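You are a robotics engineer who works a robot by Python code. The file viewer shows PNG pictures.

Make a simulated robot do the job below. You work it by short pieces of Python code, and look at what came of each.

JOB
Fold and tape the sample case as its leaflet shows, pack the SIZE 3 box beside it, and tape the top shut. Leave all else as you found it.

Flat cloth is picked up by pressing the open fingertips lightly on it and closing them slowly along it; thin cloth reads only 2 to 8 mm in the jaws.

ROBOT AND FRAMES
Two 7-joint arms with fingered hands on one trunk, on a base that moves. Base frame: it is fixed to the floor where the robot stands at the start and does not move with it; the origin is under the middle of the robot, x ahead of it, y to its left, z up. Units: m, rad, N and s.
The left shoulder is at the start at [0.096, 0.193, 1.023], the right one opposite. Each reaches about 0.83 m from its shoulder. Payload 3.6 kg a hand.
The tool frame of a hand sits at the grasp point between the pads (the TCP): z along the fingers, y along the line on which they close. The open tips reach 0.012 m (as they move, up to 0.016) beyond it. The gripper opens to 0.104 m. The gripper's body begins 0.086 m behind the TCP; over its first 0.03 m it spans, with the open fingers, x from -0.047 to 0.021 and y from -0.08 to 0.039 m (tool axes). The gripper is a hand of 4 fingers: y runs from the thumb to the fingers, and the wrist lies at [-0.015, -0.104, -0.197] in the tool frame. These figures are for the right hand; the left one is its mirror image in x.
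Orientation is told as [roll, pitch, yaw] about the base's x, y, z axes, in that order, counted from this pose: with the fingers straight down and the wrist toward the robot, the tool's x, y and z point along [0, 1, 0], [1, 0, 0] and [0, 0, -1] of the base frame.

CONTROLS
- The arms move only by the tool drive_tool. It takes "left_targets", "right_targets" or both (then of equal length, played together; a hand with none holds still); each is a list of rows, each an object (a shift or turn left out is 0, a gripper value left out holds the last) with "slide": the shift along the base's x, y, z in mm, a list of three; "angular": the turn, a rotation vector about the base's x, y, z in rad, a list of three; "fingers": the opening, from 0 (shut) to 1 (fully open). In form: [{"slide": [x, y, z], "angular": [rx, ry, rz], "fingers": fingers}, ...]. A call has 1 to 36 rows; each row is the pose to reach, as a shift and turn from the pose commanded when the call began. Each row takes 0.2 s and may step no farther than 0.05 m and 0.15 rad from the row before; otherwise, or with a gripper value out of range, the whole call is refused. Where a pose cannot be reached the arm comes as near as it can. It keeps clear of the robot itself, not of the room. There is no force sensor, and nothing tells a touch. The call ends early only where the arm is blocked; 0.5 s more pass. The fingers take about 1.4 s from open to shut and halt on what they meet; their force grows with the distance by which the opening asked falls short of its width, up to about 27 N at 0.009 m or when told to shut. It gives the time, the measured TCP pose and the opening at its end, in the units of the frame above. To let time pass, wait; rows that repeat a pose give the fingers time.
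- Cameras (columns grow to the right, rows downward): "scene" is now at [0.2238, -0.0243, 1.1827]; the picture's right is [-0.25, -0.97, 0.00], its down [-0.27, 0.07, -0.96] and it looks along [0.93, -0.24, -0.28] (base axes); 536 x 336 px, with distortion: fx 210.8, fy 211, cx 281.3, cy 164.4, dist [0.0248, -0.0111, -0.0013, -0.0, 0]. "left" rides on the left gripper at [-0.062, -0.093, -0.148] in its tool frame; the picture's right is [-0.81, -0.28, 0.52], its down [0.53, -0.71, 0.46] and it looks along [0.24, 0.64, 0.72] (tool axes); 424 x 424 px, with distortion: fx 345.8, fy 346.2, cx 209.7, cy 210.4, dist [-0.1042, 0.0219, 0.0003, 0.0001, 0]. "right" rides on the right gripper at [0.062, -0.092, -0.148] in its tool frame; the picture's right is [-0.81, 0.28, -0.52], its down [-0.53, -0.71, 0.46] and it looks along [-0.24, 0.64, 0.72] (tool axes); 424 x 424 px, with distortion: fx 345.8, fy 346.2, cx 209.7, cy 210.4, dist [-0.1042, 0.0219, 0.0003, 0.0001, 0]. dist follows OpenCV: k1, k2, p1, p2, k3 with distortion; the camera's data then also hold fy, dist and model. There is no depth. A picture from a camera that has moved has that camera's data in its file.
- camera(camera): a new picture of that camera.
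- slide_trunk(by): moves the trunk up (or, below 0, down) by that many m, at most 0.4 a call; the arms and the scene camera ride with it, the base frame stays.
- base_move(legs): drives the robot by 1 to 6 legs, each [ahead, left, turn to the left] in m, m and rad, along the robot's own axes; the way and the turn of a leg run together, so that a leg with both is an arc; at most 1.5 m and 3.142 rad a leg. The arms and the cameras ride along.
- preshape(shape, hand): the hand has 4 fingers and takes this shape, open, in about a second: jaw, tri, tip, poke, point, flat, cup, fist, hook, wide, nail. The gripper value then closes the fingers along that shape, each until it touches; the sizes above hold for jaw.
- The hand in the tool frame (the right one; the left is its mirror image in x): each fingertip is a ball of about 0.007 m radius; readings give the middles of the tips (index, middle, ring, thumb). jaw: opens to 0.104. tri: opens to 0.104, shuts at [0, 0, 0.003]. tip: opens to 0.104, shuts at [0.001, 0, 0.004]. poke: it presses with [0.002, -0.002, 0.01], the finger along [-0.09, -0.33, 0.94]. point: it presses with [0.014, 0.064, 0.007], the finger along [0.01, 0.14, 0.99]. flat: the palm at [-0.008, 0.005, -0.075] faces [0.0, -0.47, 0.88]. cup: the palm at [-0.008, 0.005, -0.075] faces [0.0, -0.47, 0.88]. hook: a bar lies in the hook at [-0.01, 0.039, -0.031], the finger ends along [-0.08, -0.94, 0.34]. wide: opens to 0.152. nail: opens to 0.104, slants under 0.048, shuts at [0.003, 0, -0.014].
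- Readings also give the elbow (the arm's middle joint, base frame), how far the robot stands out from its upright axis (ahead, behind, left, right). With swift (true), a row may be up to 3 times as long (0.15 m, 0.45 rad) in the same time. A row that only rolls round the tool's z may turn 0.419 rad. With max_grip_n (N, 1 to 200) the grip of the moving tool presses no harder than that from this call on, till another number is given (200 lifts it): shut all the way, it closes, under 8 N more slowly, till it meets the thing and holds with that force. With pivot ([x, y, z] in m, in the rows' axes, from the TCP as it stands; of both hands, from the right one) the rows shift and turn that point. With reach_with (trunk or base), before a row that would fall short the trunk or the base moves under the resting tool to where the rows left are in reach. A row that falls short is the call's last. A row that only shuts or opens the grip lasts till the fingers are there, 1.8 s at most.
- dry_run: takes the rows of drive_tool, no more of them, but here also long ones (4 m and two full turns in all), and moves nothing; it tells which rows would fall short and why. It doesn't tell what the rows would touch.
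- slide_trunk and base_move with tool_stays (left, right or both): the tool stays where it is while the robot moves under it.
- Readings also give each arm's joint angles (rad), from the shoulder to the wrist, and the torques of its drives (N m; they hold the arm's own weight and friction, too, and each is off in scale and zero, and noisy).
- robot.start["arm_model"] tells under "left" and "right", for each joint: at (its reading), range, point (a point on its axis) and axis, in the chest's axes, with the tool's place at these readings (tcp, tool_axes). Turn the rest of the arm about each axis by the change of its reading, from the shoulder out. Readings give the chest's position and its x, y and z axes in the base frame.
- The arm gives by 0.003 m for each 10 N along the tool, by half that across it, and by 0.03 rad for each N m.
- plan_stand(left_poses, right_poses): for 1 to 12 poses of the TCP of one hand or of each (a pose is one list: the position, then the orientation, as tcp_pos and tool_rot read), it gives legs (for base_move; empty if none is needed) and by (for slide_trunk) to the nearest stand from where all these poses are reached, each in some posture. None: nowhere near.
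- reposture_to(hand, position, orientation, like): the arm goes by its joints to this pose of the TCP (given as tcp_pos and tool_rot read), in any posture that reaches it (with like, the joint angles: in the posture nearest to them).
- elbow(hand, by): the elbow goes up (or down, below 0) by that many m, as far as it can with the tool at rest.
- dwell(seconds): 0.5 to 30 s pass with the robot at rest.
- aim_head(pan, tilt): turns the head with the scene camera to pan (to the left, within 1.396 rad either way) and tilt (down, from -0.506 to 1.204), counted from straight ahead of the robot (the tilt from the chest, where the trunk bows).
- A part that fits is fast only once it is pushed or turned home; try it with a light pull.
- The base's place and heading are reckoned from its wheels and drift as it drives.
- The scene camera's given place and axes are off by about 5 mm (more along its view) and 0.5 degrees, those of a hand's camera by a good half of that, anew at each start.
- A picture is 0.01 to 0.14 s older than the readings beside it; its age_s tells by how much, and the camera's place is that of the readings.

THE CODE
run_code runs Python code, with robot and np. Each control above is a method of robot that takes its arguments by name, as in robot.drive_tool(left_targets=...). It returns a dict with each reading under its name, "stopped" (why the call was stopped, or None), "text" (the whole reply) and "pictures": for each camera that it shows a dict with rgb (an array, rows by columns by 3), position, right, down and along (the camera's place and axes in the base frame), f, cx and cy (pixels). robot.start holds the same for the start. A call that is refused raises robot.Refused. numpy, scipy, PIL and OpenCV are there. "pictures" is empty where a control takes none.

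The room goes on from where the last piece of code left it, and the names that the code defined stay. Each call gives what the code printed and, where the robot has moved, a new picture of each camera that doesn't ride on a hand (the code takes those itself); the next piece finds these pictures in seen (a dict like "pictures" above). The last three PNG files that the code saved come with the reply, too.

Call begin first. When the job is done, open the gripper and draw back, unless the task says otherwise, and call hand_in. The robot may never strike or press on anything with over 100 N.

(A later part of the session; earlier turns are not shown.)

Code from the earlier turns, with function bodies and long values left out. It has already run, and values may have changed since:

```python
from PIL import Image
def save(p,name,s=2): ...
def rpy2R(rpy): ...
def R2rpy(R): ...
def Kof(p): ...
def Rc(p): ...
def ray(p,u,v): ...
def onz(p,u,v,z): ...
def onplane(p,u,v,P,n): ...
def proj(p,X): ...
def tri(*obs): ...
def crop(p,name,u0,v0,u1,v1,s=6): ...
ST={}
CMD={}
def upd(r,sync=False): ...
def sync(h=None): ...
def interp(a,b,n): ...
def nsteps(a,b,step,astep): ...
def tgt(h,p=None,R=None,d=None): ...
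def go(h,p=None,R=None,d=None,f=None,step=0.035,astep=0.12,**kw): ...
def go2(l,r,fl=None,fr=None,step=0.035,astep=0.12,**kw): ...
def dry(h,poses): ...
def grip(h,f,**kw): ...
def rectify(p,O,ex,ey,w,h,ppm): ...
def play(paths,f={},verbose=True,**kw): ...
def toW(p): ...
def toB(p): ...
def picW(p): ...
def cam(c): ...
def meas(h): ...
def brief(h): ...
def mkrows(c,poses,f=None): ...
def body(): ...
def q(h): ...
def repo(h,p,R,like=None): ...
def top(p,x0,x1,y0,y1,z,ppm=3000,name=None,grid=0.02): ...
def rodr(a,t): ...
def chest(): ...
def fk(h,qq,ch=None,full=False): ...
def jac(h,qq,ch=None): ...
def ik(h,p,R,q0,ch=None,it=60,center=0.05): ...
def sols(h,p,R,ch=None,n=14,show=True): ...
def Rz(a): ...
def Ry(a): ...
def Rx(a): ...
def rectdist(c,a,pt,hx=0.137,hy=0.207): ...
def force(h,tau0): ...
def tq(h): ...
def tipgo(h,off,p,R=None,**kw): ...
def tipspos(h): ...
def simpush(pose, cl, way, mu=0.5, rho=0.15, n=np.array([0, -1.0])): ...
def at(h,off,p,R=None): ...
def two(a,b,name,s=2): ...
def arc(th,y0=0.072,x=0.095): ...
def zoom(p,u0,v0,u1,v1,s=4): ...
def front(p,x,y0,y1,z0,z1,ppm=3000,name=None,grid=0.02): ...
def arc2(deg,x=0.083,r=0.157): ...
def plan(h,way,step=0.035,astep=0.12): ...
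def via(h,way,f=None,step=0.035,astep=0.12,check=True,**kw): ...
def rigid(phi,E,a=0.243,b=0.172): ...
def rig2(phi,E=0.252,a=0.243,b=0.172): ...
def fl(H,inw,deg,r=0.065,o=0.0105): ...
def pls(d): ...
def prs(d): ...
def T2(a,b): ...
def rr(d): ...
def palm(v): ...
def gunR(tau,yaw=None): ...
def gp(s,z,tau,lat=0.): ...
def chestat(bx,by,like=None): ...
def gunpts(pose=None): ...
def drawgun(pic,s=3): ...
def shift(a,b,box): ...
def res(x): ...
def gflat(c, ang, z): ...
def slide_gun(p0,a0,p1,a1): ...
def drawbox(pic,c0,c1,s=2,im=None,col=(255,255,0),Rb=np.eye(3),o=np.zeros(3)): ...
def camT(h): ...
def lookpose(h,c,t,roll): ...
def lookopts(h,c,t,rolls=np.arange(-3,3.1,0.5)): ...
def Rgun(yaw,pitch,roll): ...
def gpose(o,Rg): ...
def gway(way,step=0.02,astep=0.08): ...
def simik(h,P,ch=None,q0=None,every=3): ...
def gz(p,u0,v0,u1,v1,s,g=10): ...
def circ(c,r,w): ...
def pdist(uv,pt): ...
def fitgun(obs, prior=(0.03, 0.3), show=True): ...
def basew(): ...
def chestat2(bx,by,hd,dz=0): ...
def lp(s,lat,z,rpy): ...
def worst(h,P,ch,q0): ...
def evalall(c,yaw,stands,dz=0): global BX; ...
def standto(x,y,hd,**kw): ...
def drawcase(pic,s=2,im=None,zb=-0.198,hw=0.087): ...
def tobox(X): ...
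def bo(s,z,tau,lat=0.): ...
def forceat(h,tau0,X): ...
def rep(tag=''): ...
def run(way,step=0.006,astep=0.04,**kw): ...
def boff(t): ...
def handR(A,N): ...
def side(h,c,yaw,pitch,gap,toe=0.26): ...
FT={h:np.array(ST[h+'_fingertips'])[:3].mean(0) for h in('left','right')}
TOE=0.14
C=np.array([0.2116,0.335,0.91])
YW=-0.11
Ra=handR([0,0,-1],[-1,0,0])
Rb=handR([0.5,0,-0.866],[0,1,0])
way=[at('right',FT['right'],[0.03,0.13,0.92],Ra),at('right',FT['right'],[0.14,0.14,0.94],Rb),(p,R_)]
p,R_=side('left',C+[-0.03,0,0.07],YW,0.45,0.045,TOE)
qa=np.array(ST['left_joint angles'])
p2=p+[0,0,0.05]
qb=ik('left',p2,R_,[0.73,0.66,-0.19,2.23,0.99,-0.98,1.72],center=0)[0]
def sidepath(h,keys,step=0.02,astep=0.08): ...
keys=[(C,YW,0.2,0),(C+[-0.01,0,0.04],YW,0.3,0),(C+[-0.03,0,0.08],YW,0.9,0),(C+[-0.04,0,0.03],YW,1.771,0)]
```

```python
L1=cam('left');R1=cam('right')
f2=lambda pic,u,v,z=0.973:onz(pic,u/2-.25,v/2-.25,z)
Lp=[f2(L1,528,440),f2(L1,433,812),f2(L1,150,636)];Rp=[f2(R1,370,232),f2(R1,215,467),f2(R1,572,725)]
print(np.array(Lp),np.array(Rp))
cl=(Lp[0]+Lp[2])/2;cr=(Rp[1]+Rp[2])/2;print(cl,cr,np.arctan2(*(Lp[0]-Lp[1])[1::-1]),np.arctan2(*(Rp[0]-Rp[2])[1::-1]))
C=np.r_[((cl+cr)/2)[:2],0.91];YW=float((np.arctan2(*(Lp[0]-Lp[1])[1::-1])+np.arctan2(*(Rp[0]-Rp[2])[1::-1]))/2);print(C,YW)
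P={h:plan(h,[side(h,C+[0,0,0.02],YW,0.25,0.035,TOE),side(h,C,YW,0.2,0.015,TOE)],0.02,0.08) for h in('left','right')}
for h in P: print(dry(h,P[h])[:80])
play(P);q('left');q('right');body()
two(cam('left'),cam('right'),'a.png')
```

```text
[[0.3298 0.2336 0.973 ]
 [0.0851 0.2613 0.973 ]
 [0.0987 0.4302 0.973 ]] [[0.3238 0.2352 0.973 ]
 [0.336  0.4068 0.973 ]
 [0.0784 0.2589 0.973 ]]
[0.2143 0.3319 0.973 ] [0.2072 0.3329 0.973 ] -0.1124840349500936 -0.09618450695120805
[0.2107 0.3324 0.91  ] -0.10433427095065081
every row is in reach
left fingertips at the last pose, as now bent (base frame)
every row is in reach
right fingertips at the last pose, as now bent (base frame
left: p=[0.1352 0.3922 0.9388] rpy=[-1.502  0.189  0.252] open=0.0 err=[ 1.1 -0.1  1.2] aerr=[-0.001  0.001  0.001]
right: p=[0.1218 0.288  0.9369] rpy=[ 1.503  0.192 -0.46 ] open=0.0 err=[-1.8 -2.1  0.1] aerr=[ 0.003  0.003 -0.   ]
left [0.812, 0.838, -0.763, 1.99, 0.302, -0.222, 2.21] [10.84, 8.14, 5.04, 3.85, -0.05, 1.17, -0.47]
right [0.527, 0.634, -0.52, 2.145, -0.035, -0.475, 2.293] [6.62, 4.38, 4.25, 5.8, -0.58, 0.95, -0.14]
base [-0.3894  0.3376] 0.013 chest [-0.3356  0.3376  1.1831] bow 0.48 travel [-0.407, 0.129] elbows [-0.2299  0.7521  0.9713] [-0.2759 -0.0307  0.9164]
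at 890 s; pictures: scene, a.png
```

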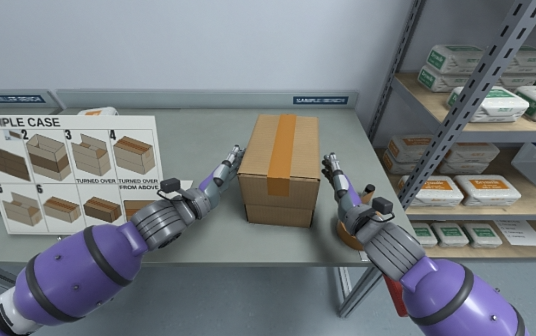

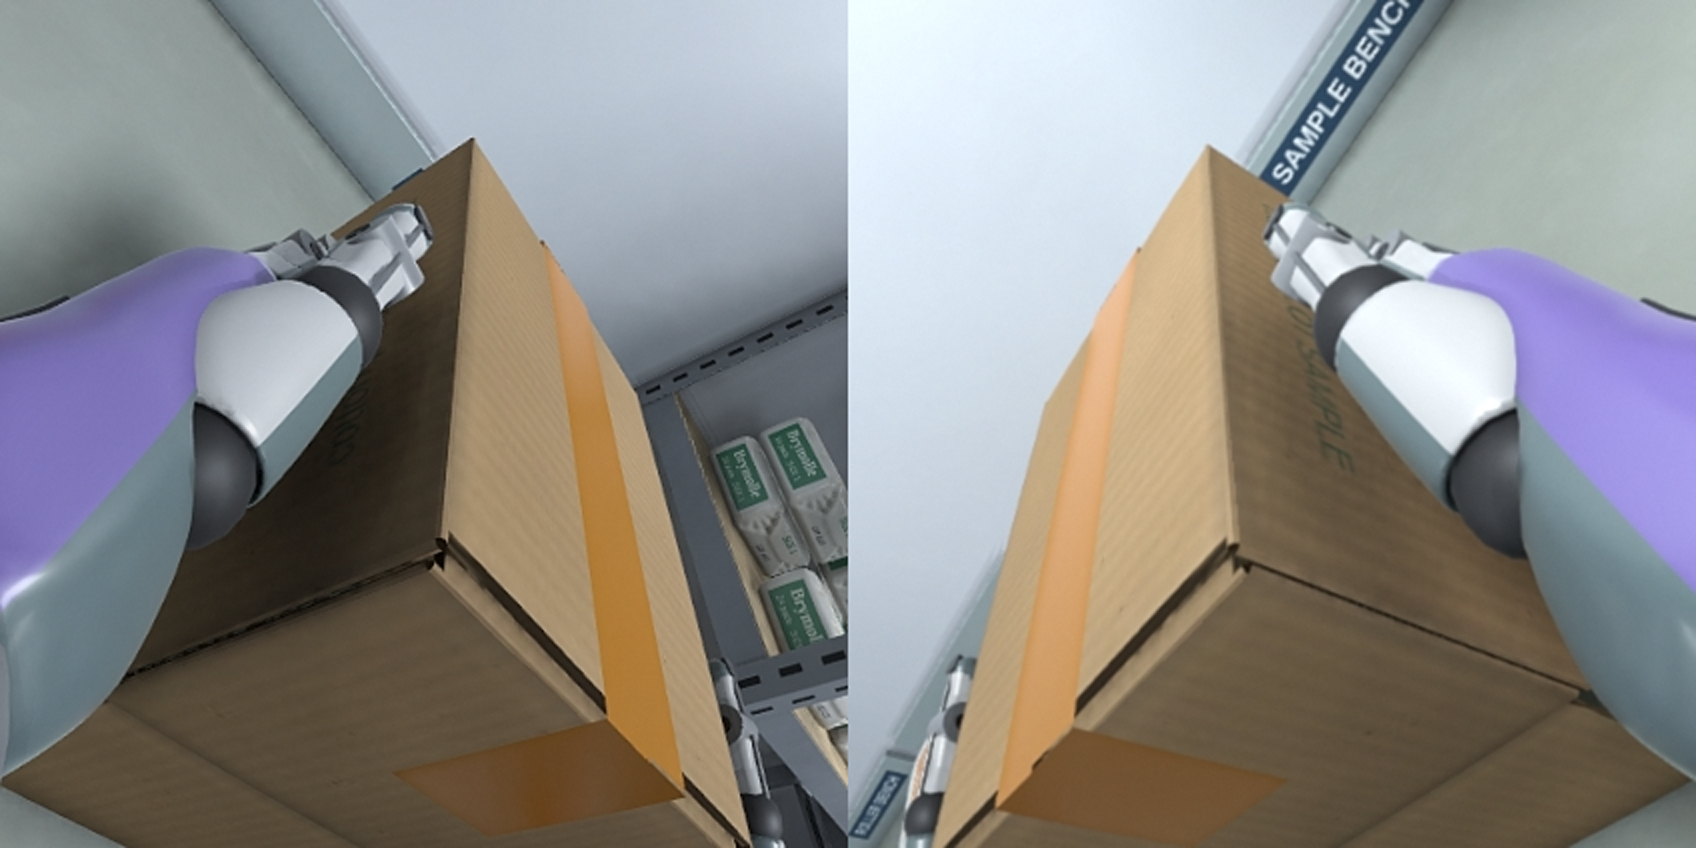

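```python
def both(keys,step=0.02,astep=0.08,check=False):
    global SK
    P={h:sidepath(h,[SK]+keys,step,astep) for h in('left','right')}
    if check:
        for h in P:
            k=max(1,int(np.ceil(len(P[h])/36)));t=dry(h,P[h][::-1][::k][::-1])
            if not t.startswith('every'): print(t);return False
    ok=play(P,verbose=False);SK=keys[-1];return ok
def rep2(tag=''):
    print(tag,[(forceat(h,T0[h],tipspos(h)[:3].mean(0))@Rz(YW)).round(1) for h in('left','right')],'tip lat',[((tipspos(h)-SK[0])@Rz(YW)[:,1]*1000).round(1) for h in('left','right')])
SK=(C,YW,0.2,0.015)
both([(C,YW,0.2,0.006)]);T0={h:np.array(ST[h+'_joint torques']) for h in('left','right')};rep2()
for g in(0.002,-0.002,-0.006):
    both([(C,YW,0.2,g)]);rep2(g)
two(cam('left'),cam('right'),'a.png')
```

```text
[array([0., 0., 0.]), array([0., 0., 0.])] tip lat [array([ 98. ,  96.9,  98.3, 105.5]), array([-101.2,  -98.9,  -99.6, -106.9])]
0.002 [array([-2.5,  2.2,  0.4]), array([-1.3, -0.9,  0.3])] tip lat [array([ 96.1,  96.6,  95.3, 102.5]), array([ -95.9,  -93.4,  -94.2, -101.5])]
-0.002 [array([-1.8,  3.9,  0.8]), array([-0.1, -2.7,  0.2])] tip lat [array([93.9, 93.9, 93.1, 98.8]), array([-94.2, -93.4, -94.2, -99.8])]
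-0.006 [array([-2. ,  9.3,  0.7]), array([-0.1, -6.5,  0.2])] tip lat [array([93.1, 92.1, 93.1, 98.4]), array([-95.1, -94.9, -96.1, -98.9])]
at 894 s; pictures: scene, a.png
```

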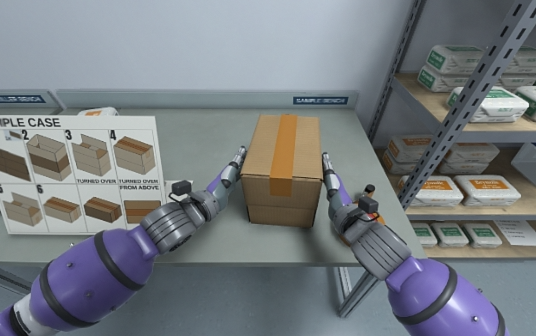

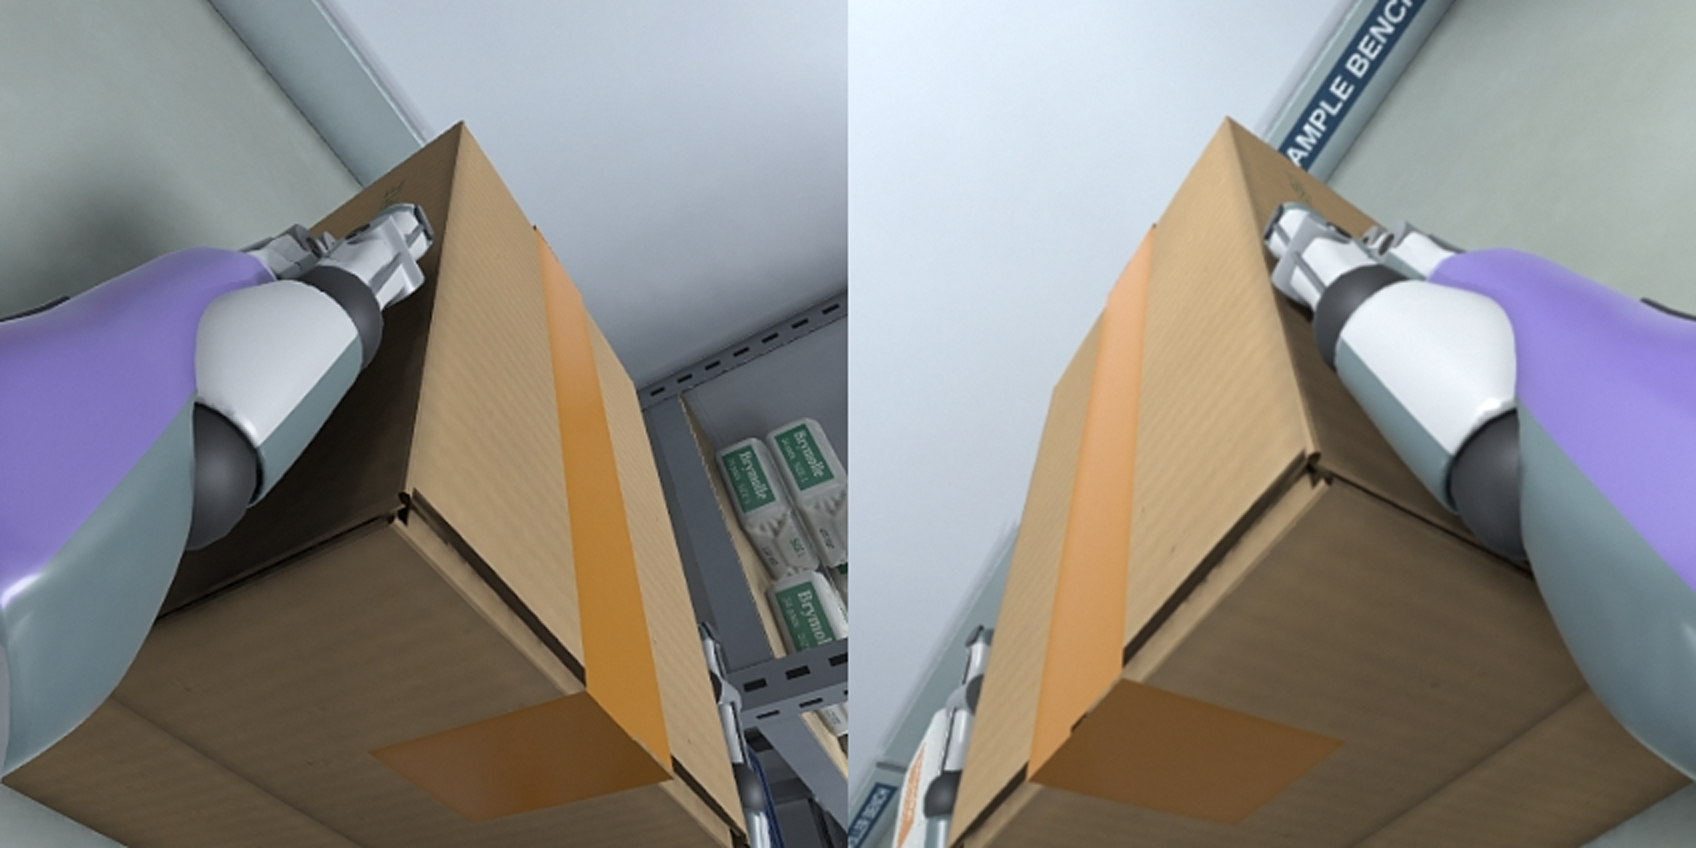

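```python
G=-0.006
def K(x,z,th,g=None): return (np.array([x,C[1]+(x-C[0])*np.tan(YW),z]),YW,0.2+np.radians(th),G if g is None else g)
both([K(C[0],0.93,0)],step=0.008);rep2()
S1=cam('scene')
ok=both([K(0.21,0.95,8),K(0.21,0.975,25),K(0.205,0.982,45)],astep=0.06,check=True);rep2();S2=cam('scene')
Image.fromarray(np.hstack([zoom(x,180,70,390,260,4) for x in(S1,S2)])).save('a.png');q('left');q('right')
```

```text
[array([-3. , 10.1, -0.3]), array([-1.7, -9.1, -0.8])] tip lat [array([95.7, 95.6, 96.4, 99.5]), array([-93.4, -92.7, -92.2, -99.2])]
 [array([-1.2,  8.6, -3.9]), array([ 1.7, -7.5, -4.5])] tip lat [array([ 95. ,  93. ,  93.5, 100.7]), array([-94.5, -94.2, -94.5, -99.8])]
left [1.611, 0.763, -0.925, 1.883, 1.332, -1.189, 2.26] [17.56, -3.33, 5.83, 3.37, 1.16, 2.63, -0.41]
right [1.307, 0.567, -0.536, 2.066, 0.963, -1.543, 2.459] [13.9, -2.46, 3.68, 4.2, 1.15, 2.53, -0.22]
at 898 s; pictures: scene, a.png
```

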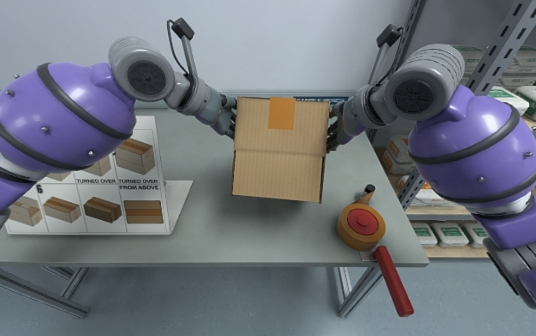

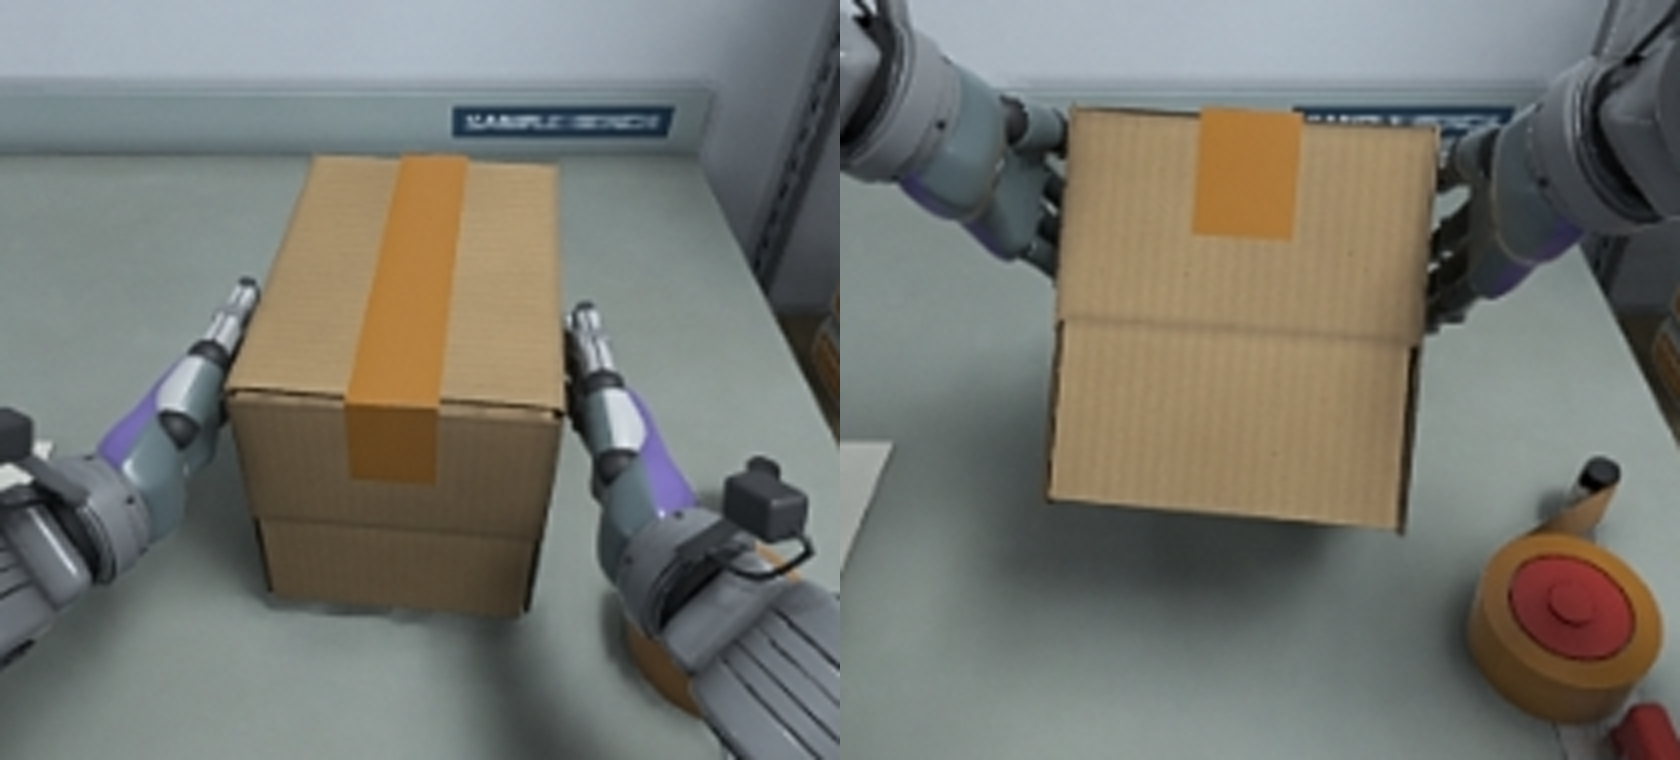

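```python
ok=both([K(0.20,0.968,70),K(0.19,0.925,90)],astep=0.06,check=True);rep2()
S1=cam('scene')
if ok:
    T0={h:np.array(ST[h+'_joint torques']) for h in('left','right')}
    for z in(0.912,0.906,0.903):
        both([K(0.19,z,90)],step=0.005);rep2(z)
    both([K(0.19,0.903,90,0.025)])
S2=cam('scene')
Image.fromarray(np.hstack([zoom(x,180,70,390,260,4) for x in(S1,S2)])).save('a.png');q('left');q('right')
```

```text
[array([ -0. ,   5.8, -13.7]), array([  0.8,  -5.4, -16. ])] tip lat [array([94. , 92.1, 94. , 99.6]), array([ -95.2,  -94.8,  -94.4, -100.4])]
0.912 [array([ 0.4, -0.1, -0.6]), array([1.1, 0.5, 1.9])] tip lat [array([ 94.3,  94.1,  94.8, 100.1]), array([-92.1, -91.4, -92.2, -98.3])]
0.906 [array([2.1, 1.6, 5.9]), array([1.5, 0.5, 4.8])] tip lat [array([ 95.5,  94. ,  95.6, 101.4]), array([-95.4, -92.9, -94.7, -99.8])]
0.903 [array([2. , 1.1, 5.6]), array([1.3, 0.3, 4.2])] tip lat [array([93.8, 91.9, 93.2, 99.4]), array([-94.8, -93.3, -95.1, -99.3])]
left [1.82, 0.319, -1.009, 0.763, 1.672, -1.744, 1.957] [22.86, 2.46, 4.21, 2.31, 0.5, 0.05, -0.19]
right [1.541, 0.414, -0.592, 1.196, 1.405, -1.81, 2.316] [16.55, 1.77, 4.64, 3.91, 0.33, 0.26, -0.06]
at 906 s; pictures: scene, a.png
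```

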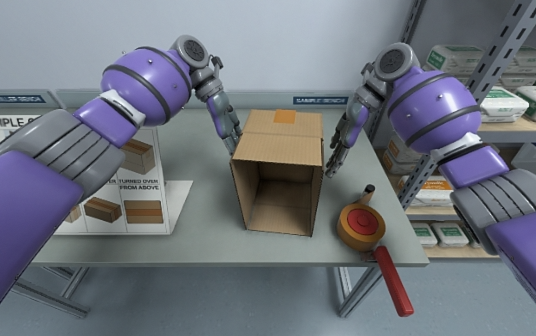

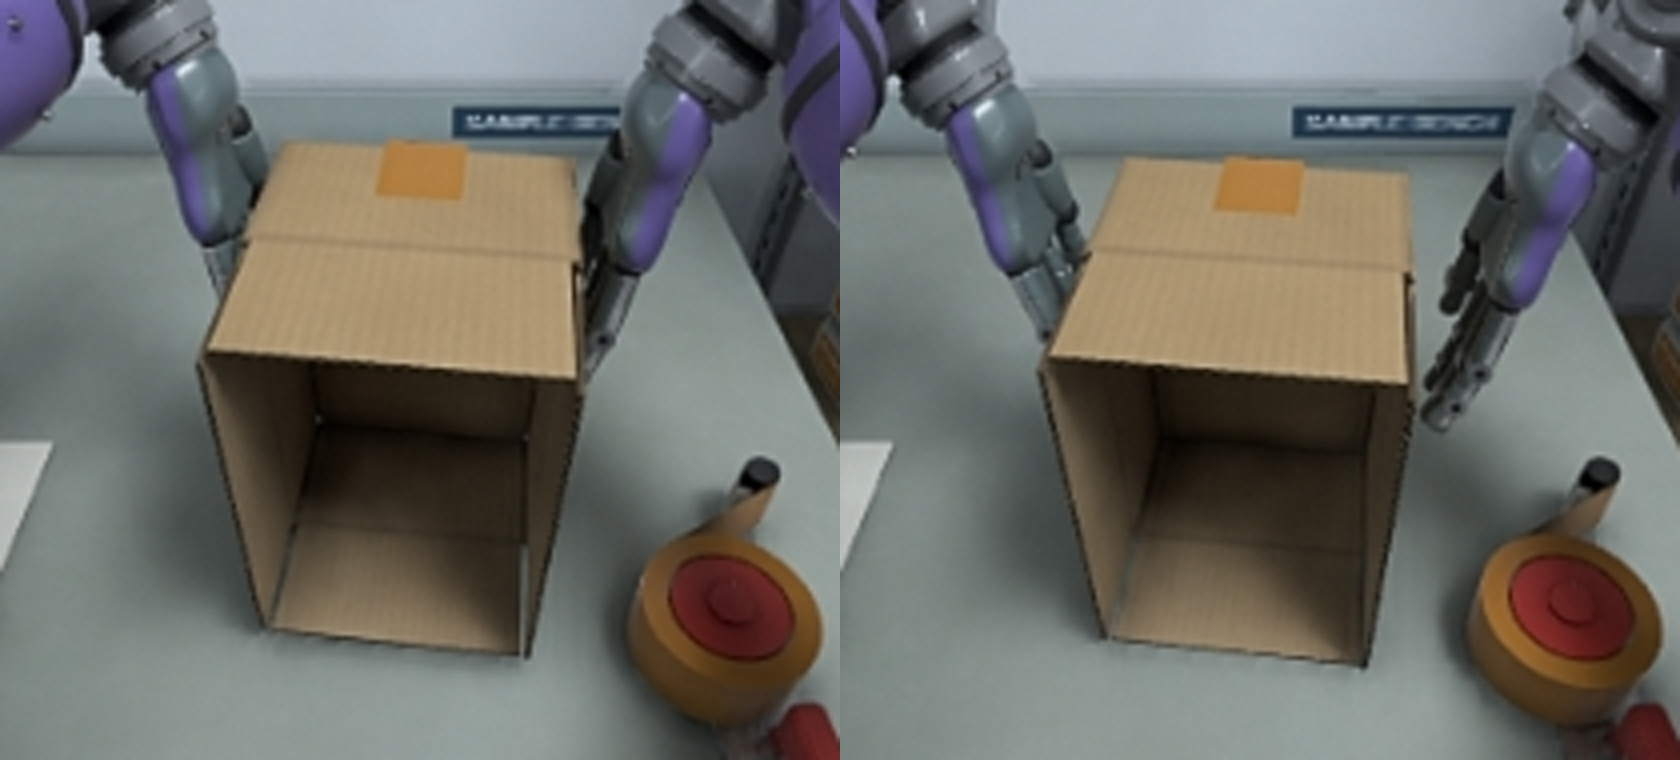

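```python
ok=both([K(0.20,0.925,60,0.025),K(0.208,0.915,0,0.022)],astep=0.09,check=True)
both([K(0.208,0.91,0,0.008)]);T0={h:np.array(ST[h+'_joint torques']) for h in('left','right')};rep2()
for g in(0.002,-0.002,-0.006):
    both([K(0.208,0.91,0,g)]);rep2(g)
two(cam('left'),cam('right'),'a.png');q('left');q('right')
```

```text
[array([0., 0., 0.]), array([0., 0., 0.])] tip lat [array([ 98. ,  98.7,  95.5, 108.2]), array([-102.2,  -99.7, -101.7, -108.2])]
0.002 [array([-3.4,  3.9,  1.3]), array([ 1.7, -2.1, -0.1])] tip lat [array([ 92.9,  93.4,  93.1, 102.4]), array([ -97.3,  -97.4,  -97.8, -103.1])]
-0.002 [array([-4.1,  5.9,  1.7]), array([ 2.4, -3.8, -0.2])] tip lat [array([ 93.6,  93.5,  93.9, 100. ]), array([ -96.1,  -96.4,  -96.7, -100.8])]
-0.006 [array([-5.8,  9.3,  2.2]), array([ 2.3, -6. ,  0.1])] tip lat [array([95.5, 94. , 93.6, 96.6]), array([-92.3, -92.3, -93.2, -96.8])]
left [0.754, 0.759, -0.702, 2.021, 0.323, -0.304, 2.105] [9.34, 3.29, 3.19, 5.61, 0.25, 1.77, -0.31]
right [0.524, 0.543, -0.525, 2.147, -0.056, -0.532, 2.22] [6.0, 0.84, 1.18, 7.38, 0.15, 1.78, -0.14]
at 913 s; pictures: scene, a.png
```

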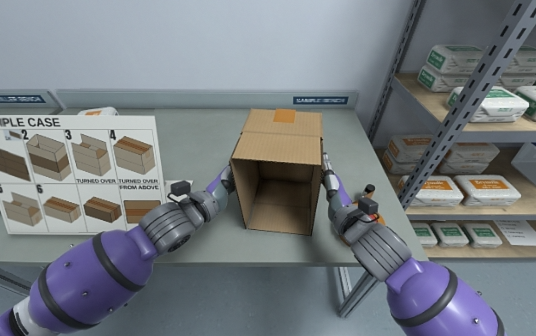

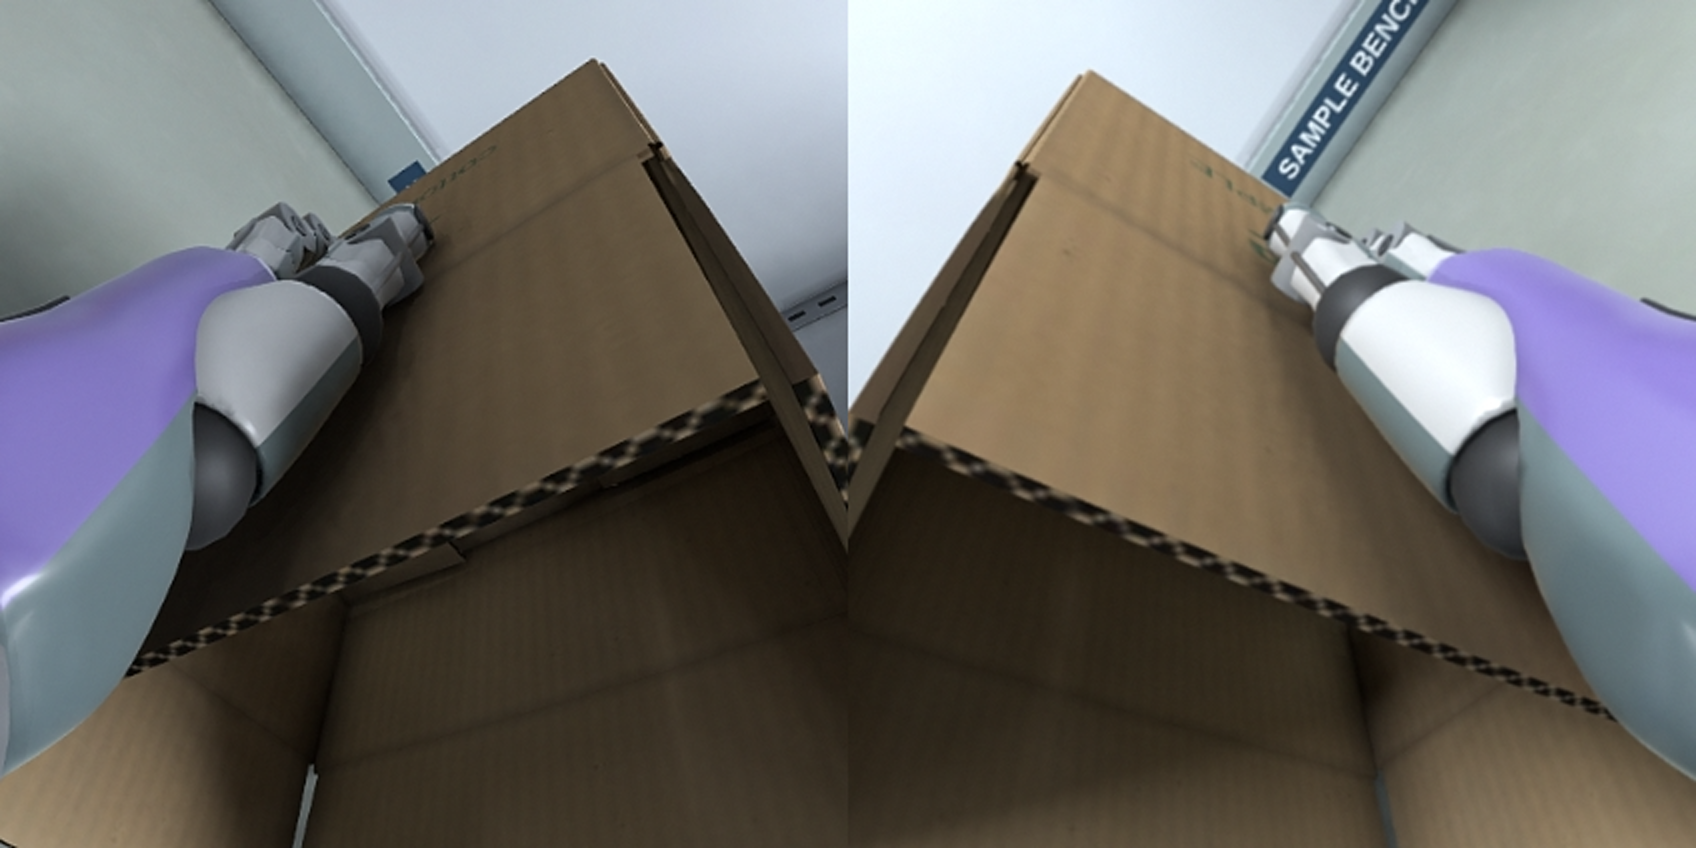

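```python
both([K(0.208,0.93,0)],step=0.008)
ok=both([K(0.208,0.945,20),K(0.20,0.94,45),K(0.185,0.91,70),K(0.175,0.86,90)],astep=0.06,check=True);rep2()
S1=cam('scene');Image.fromarray(zoom(S1,190,100,380,270,6)).save('a.png');q('left');q('right')
```

```text
[array([  0.8,   6.7, -13.1]), array([  0.6,  -6.2, -14. ])] tip lat [array([ 95.8,  93.6,  95. , 102.3]), array([-94. , -92.9, -93.6, -99.1])]
left [1.707, 0.333, -0.998, 0.927, 1.616, -1.674, 2.044] [21.68, -5.42, 5.32, 3.98, 2.06, 1.11, -0.26]
right [1.436, 0.346, -0.56, 1.246, 1.29, -1.789, 2.328] [17.35, -3.11, 4.74, 5.93, 1.93, 1.95, -0.01]
at 921 s; pictures: scene, a.png
```

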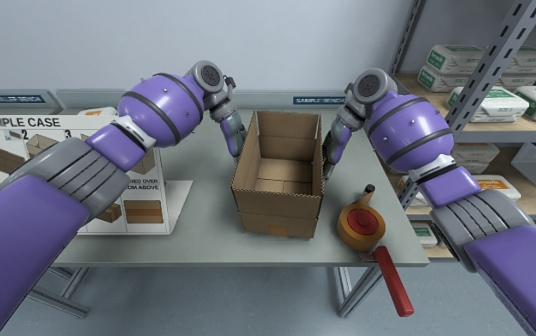

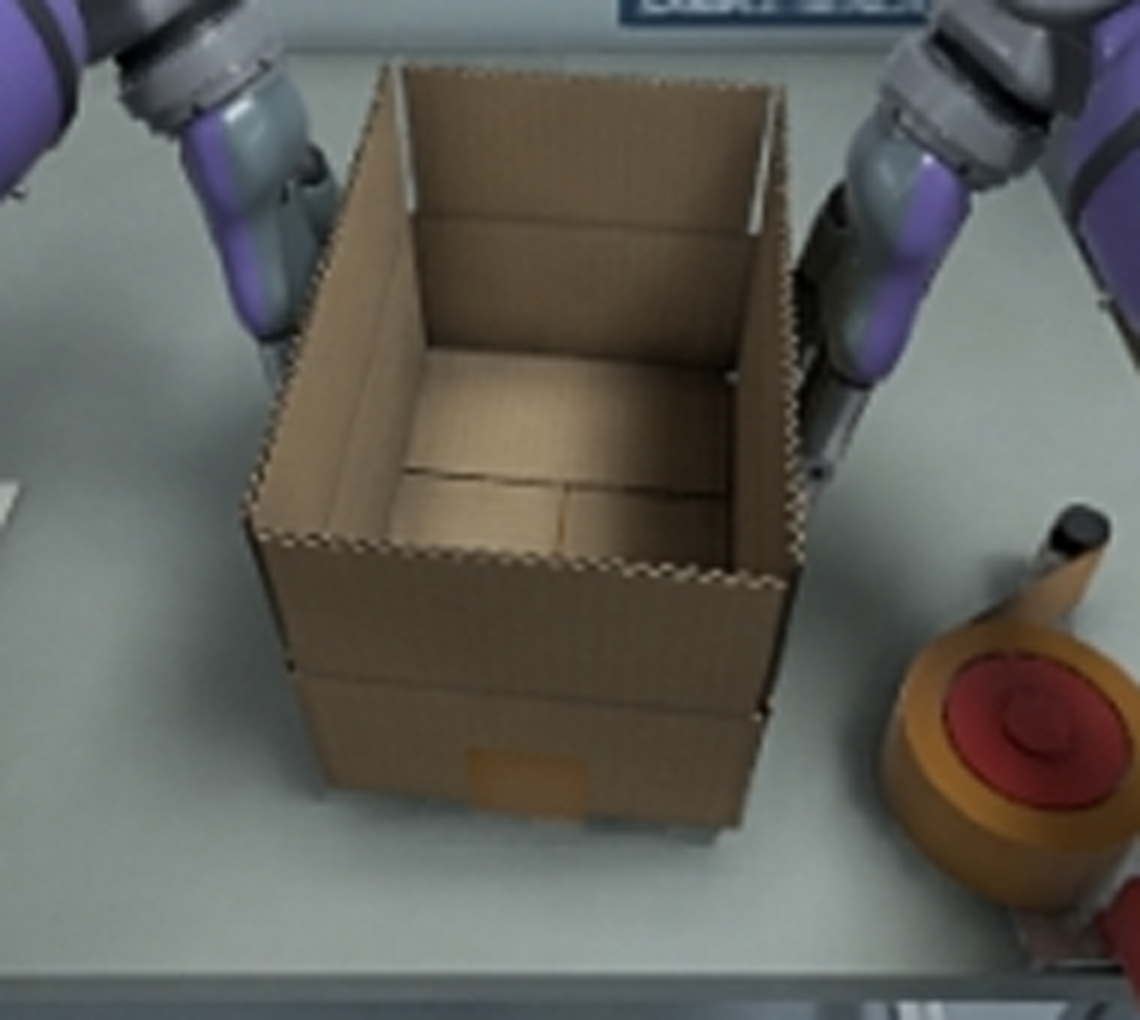

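```python
both([K(0.175,0.842,90)],step=0.006);T0={h:np.array(ST[h+'_joint torques']) for h in('left','right')}
for z in(0.834,0.830,0.826):
    both([K(0.175,z,90)],step=0.005);rep2(z)
    if sum(forceat(h,T0[h],tipspos(h)[:3].mean(0))[2] for h in T0)>6: break
both([K(0.175,SK[0][2],90,0.025)])
both([K(0.17,0.92,75,0.035),K(0.15,1.02,60,0.05)],step=0.03,check=True)
S1=cam('scene');Image.fromarray(zoom(S1,190,100,380,270,6)).save('a.png');two(cam('left'),cam('right'),'b.png')
```

```text
0.834 [array([-0.1, -0.3, -0.8]), array([-0.6, -0.6,  0. ])] tip lat [array([ 93.9,  92.8,  93.3, 101.8]), array([-94.7, -92.5, -94.8, -99.7])]
0.83 [array([ 0.1,  0.2, -0.5]), array([-0.3, -0.6, -0.1])] tip lat [array([ 94.6,  93.4,  94.2, 101.3]), array([ -94.5,  -93.3,  -94.5, -100.5])]
0.826 [array([1.6, 0.6, 3.1]), array([0.8, 0.9, 2.6])] tip lat [array([ 95.3,  93.9,  95.2, 102.5]), array([ -95.2,  -93.1,  -94.9, -100.4])]
at 929 s; pictures: scene, a.png, b.png
```

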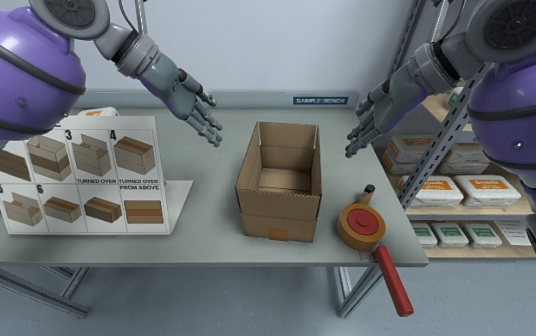

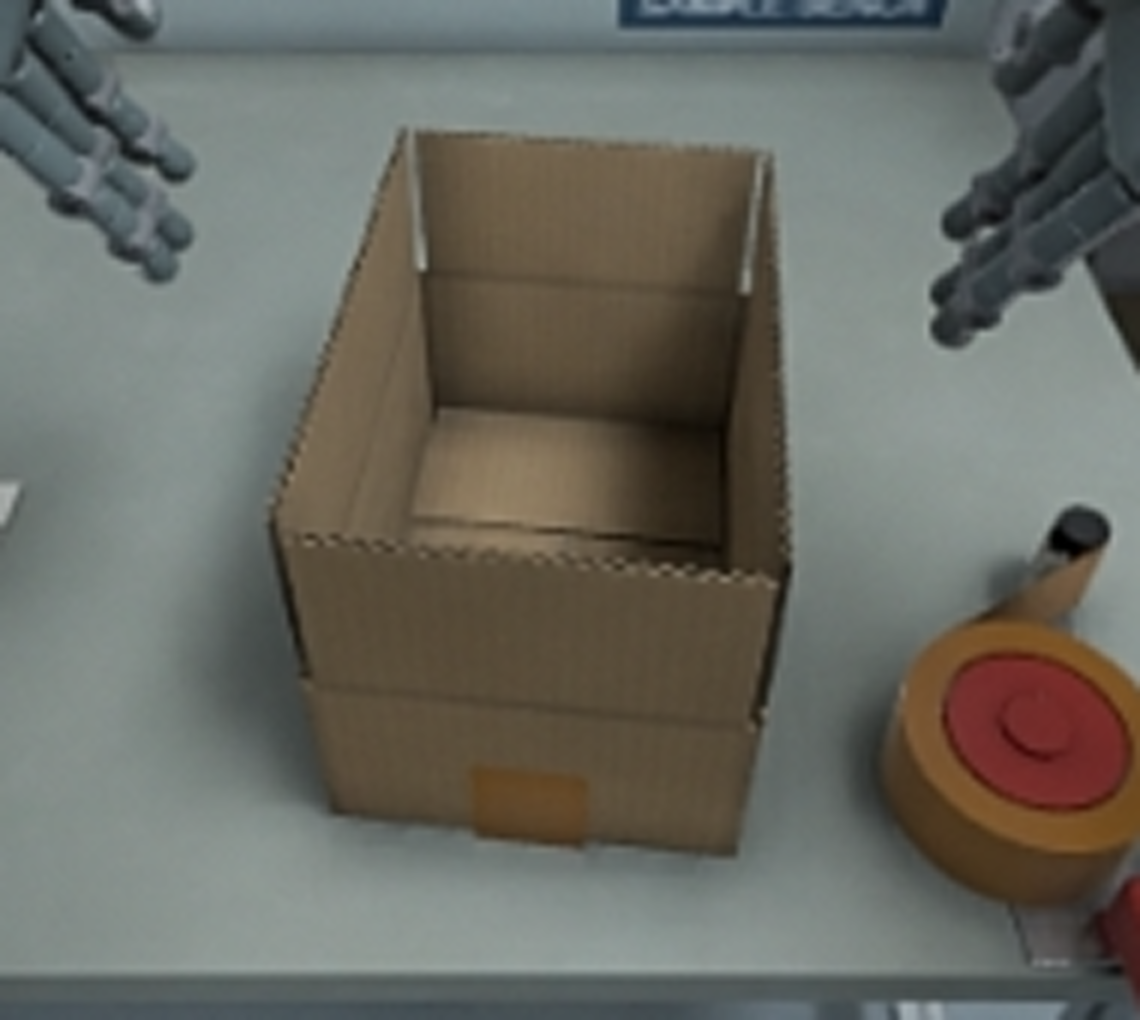

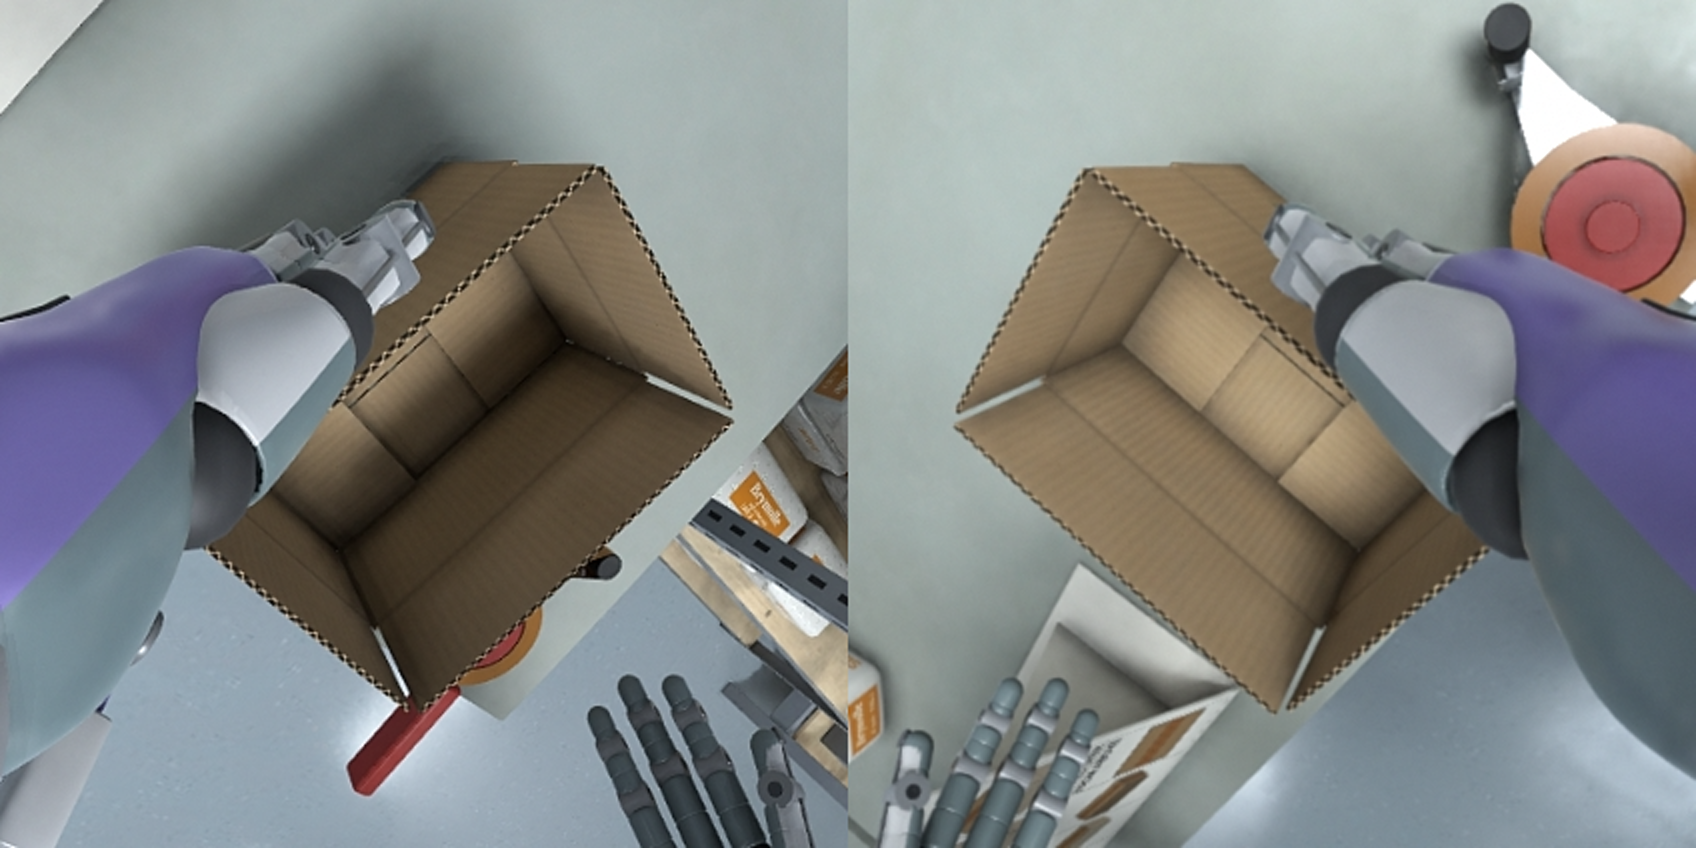

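```python
L1=cam('left');R1=cam('right')
print([tri((L1,a[0]/2,a[1]/2),(R1,(b[0]-848)/2,b[1]/2)) for a,b in(((599,167),(958,420)),((732,415),(1090,170)))])
standto(-0.55,0.335,0.013)
Rh=handR([0.25,0,-0.97],[0,1,0]);U,_,V=np.linalg.svd(Rh);Rh=U@V
way=[(np.array([-0.12,0.0,0.95]),CMD['right'][1]),(np.array([-0.30,0.0,0.62]),Rh),(np.array([-0.43,0.04,0.52]),Rh)]
simik('right',plan('right',way),every=5);via('right',way);q('right')
upd(robot.preshape(shape='wide',hand='left'),True);print(ST['left_fingertips'],brief('left'))
upd(robot.aim_head(pan=0.9,tilt=0.7));save(cam('scene'),'a.png')
```

```text
[(array([0.304 , 0.4074, 0.9717]), [0.0022, 0.0022]), (array([0.2876, 0.2403, 0.9705]), [0.0013, 0.0013])]
None []
base [-0.5457  0.3366] 0.015 chest [-0.4919  0.3349  1.1835] bow 0.48 travel [-0.408, 0.129] elbows [-0.2551  0.7442  1.108 ] [-0.249  -0.0421  1.0464]
0 [ 1.52  0.99 -0.67  2.07  1.55 -1.44  2.54] 0.0 0.44 el [-0.3  -0.11  1.1 ] wr [-0.13  0.08  1.24]
5 [ 1.17  1.58 -0.76  2.06  1.92 -0.95  1.94] 0.0 0.45 el [-0.44 -0.17  1.17] wr [-0.17 -0.06  1.15]
10 [ 1.3   1.73 -1.35  1.92  2.18 -0.7   1.34] 0.0 0.59 el [-0.48 -0.17  1.19] wr [-0.23 -0.14  1.05]
15 [ 1.04  1.58 -1.58  1.8   2.42 -0.34  0.86] 0.0001 0.45 el [-0.45 -0.17  1.15] wr [-0.3  -0.13  0.91]
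20 [-0.14  1.   -0.3   1.48  1.82 -0.52  0.89] 0.0 1.01 el [-0.55 -0.12  1.02] wr [-0.39 -0.12  0.78]
24 [-0.19  0.61 -0.12  1.18  1.77 -0.61  0.46] 0.0 0.96 el [-0.61 -0.03  0.95] wr [-0.49 -0.09  0.7 ]
right: p=[-0.4294  0.0397  0.5183] rpy=[ 0.501  1.028 -1.136] open=0.0 err=[ 0.6 -0.3 -1.7] aerr=[ 0.002  0.002 -0.003]
right [-0.154, 0.318, 0.328, 1.171, 1.333, -0.92, 0.445] [-5.42, 6.47, 2.39, 2.77, 0.07, -0.06, -0.02]
[[-0.0056, 0.0812, -0.0151], [0.0105, 0.0843, -0.0133], [0.0281, 0.0829, -0.0158], [-0.0122, -0.0737, -0.008]] left: p=[-0.0143  0.425   1.106 ] rpy=[-0.771  1.1    0.753] open=0.1278 err=[0. 0. 0.] aerr=[0. 0. 0.]
at 939 s; pictures: scene, a.png
```

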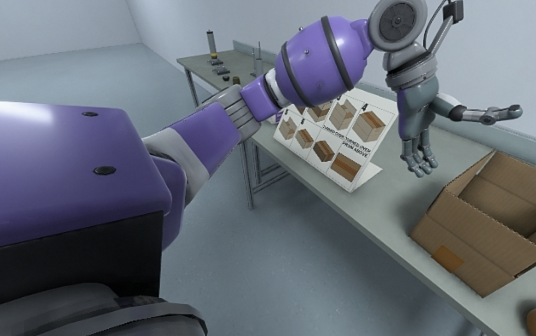

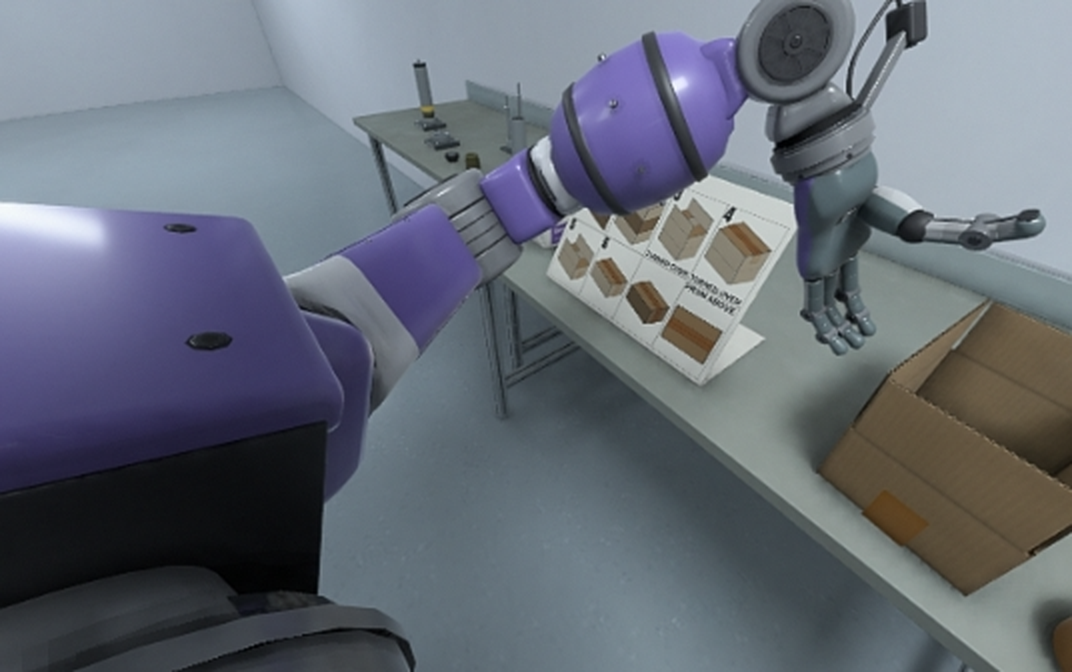

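```python
S1=cam('scene');print(onz(S1,250,208,0.0),onz(S1,260,178,0.0))
via('left',[(np.array([-0.03,0.42,1.12]),rpy2R([0,0,-0.6]))],f=1.0);q('left')
standto(-0.45,1.02,0.0)
upd(robot.aim_head(pan=0.05,tilt=0.6));S1=cam('scene');L1=cam('left');save(S1,'a.png');save(L1,'b.png');print(brief('left'))
```

```text
[0.0424 1.3642 0.    ] [0.2867 1.5961 0.    ]
left: p=[-0.0291  0.4197  1.121 ] rpy=[-0.001  0.001 -0.6  ] open=0.152 err=[ 0.9 -0.3  1. ] aerr=[-0.     0.001  0.   ]
left [1.948, 0.682, -0.946, 1.899, 1.328, -1.569, 0.51] [16.35, 2.5, 5.84, -0.4, -0.02, 0.89, -0.23]
None []
base [-0.4553  1.0046] 0.013 chest [-0.399   1.0077  1.1825] bow 0.48 travel [-0.407, 0.13] elbows [-0.1319  1.3818  1.1628] [-0.5293  0.7037  0.921 ]
left: p=[0.0607 1.0919 1.1194] rpy=[-0.002  0.001 -0.595] open=0.152 err=[-1.  -2.1 -0.7] aerr=[0. 0. 0.]
at 951 s; pictures: scene, a.png, b.png
```

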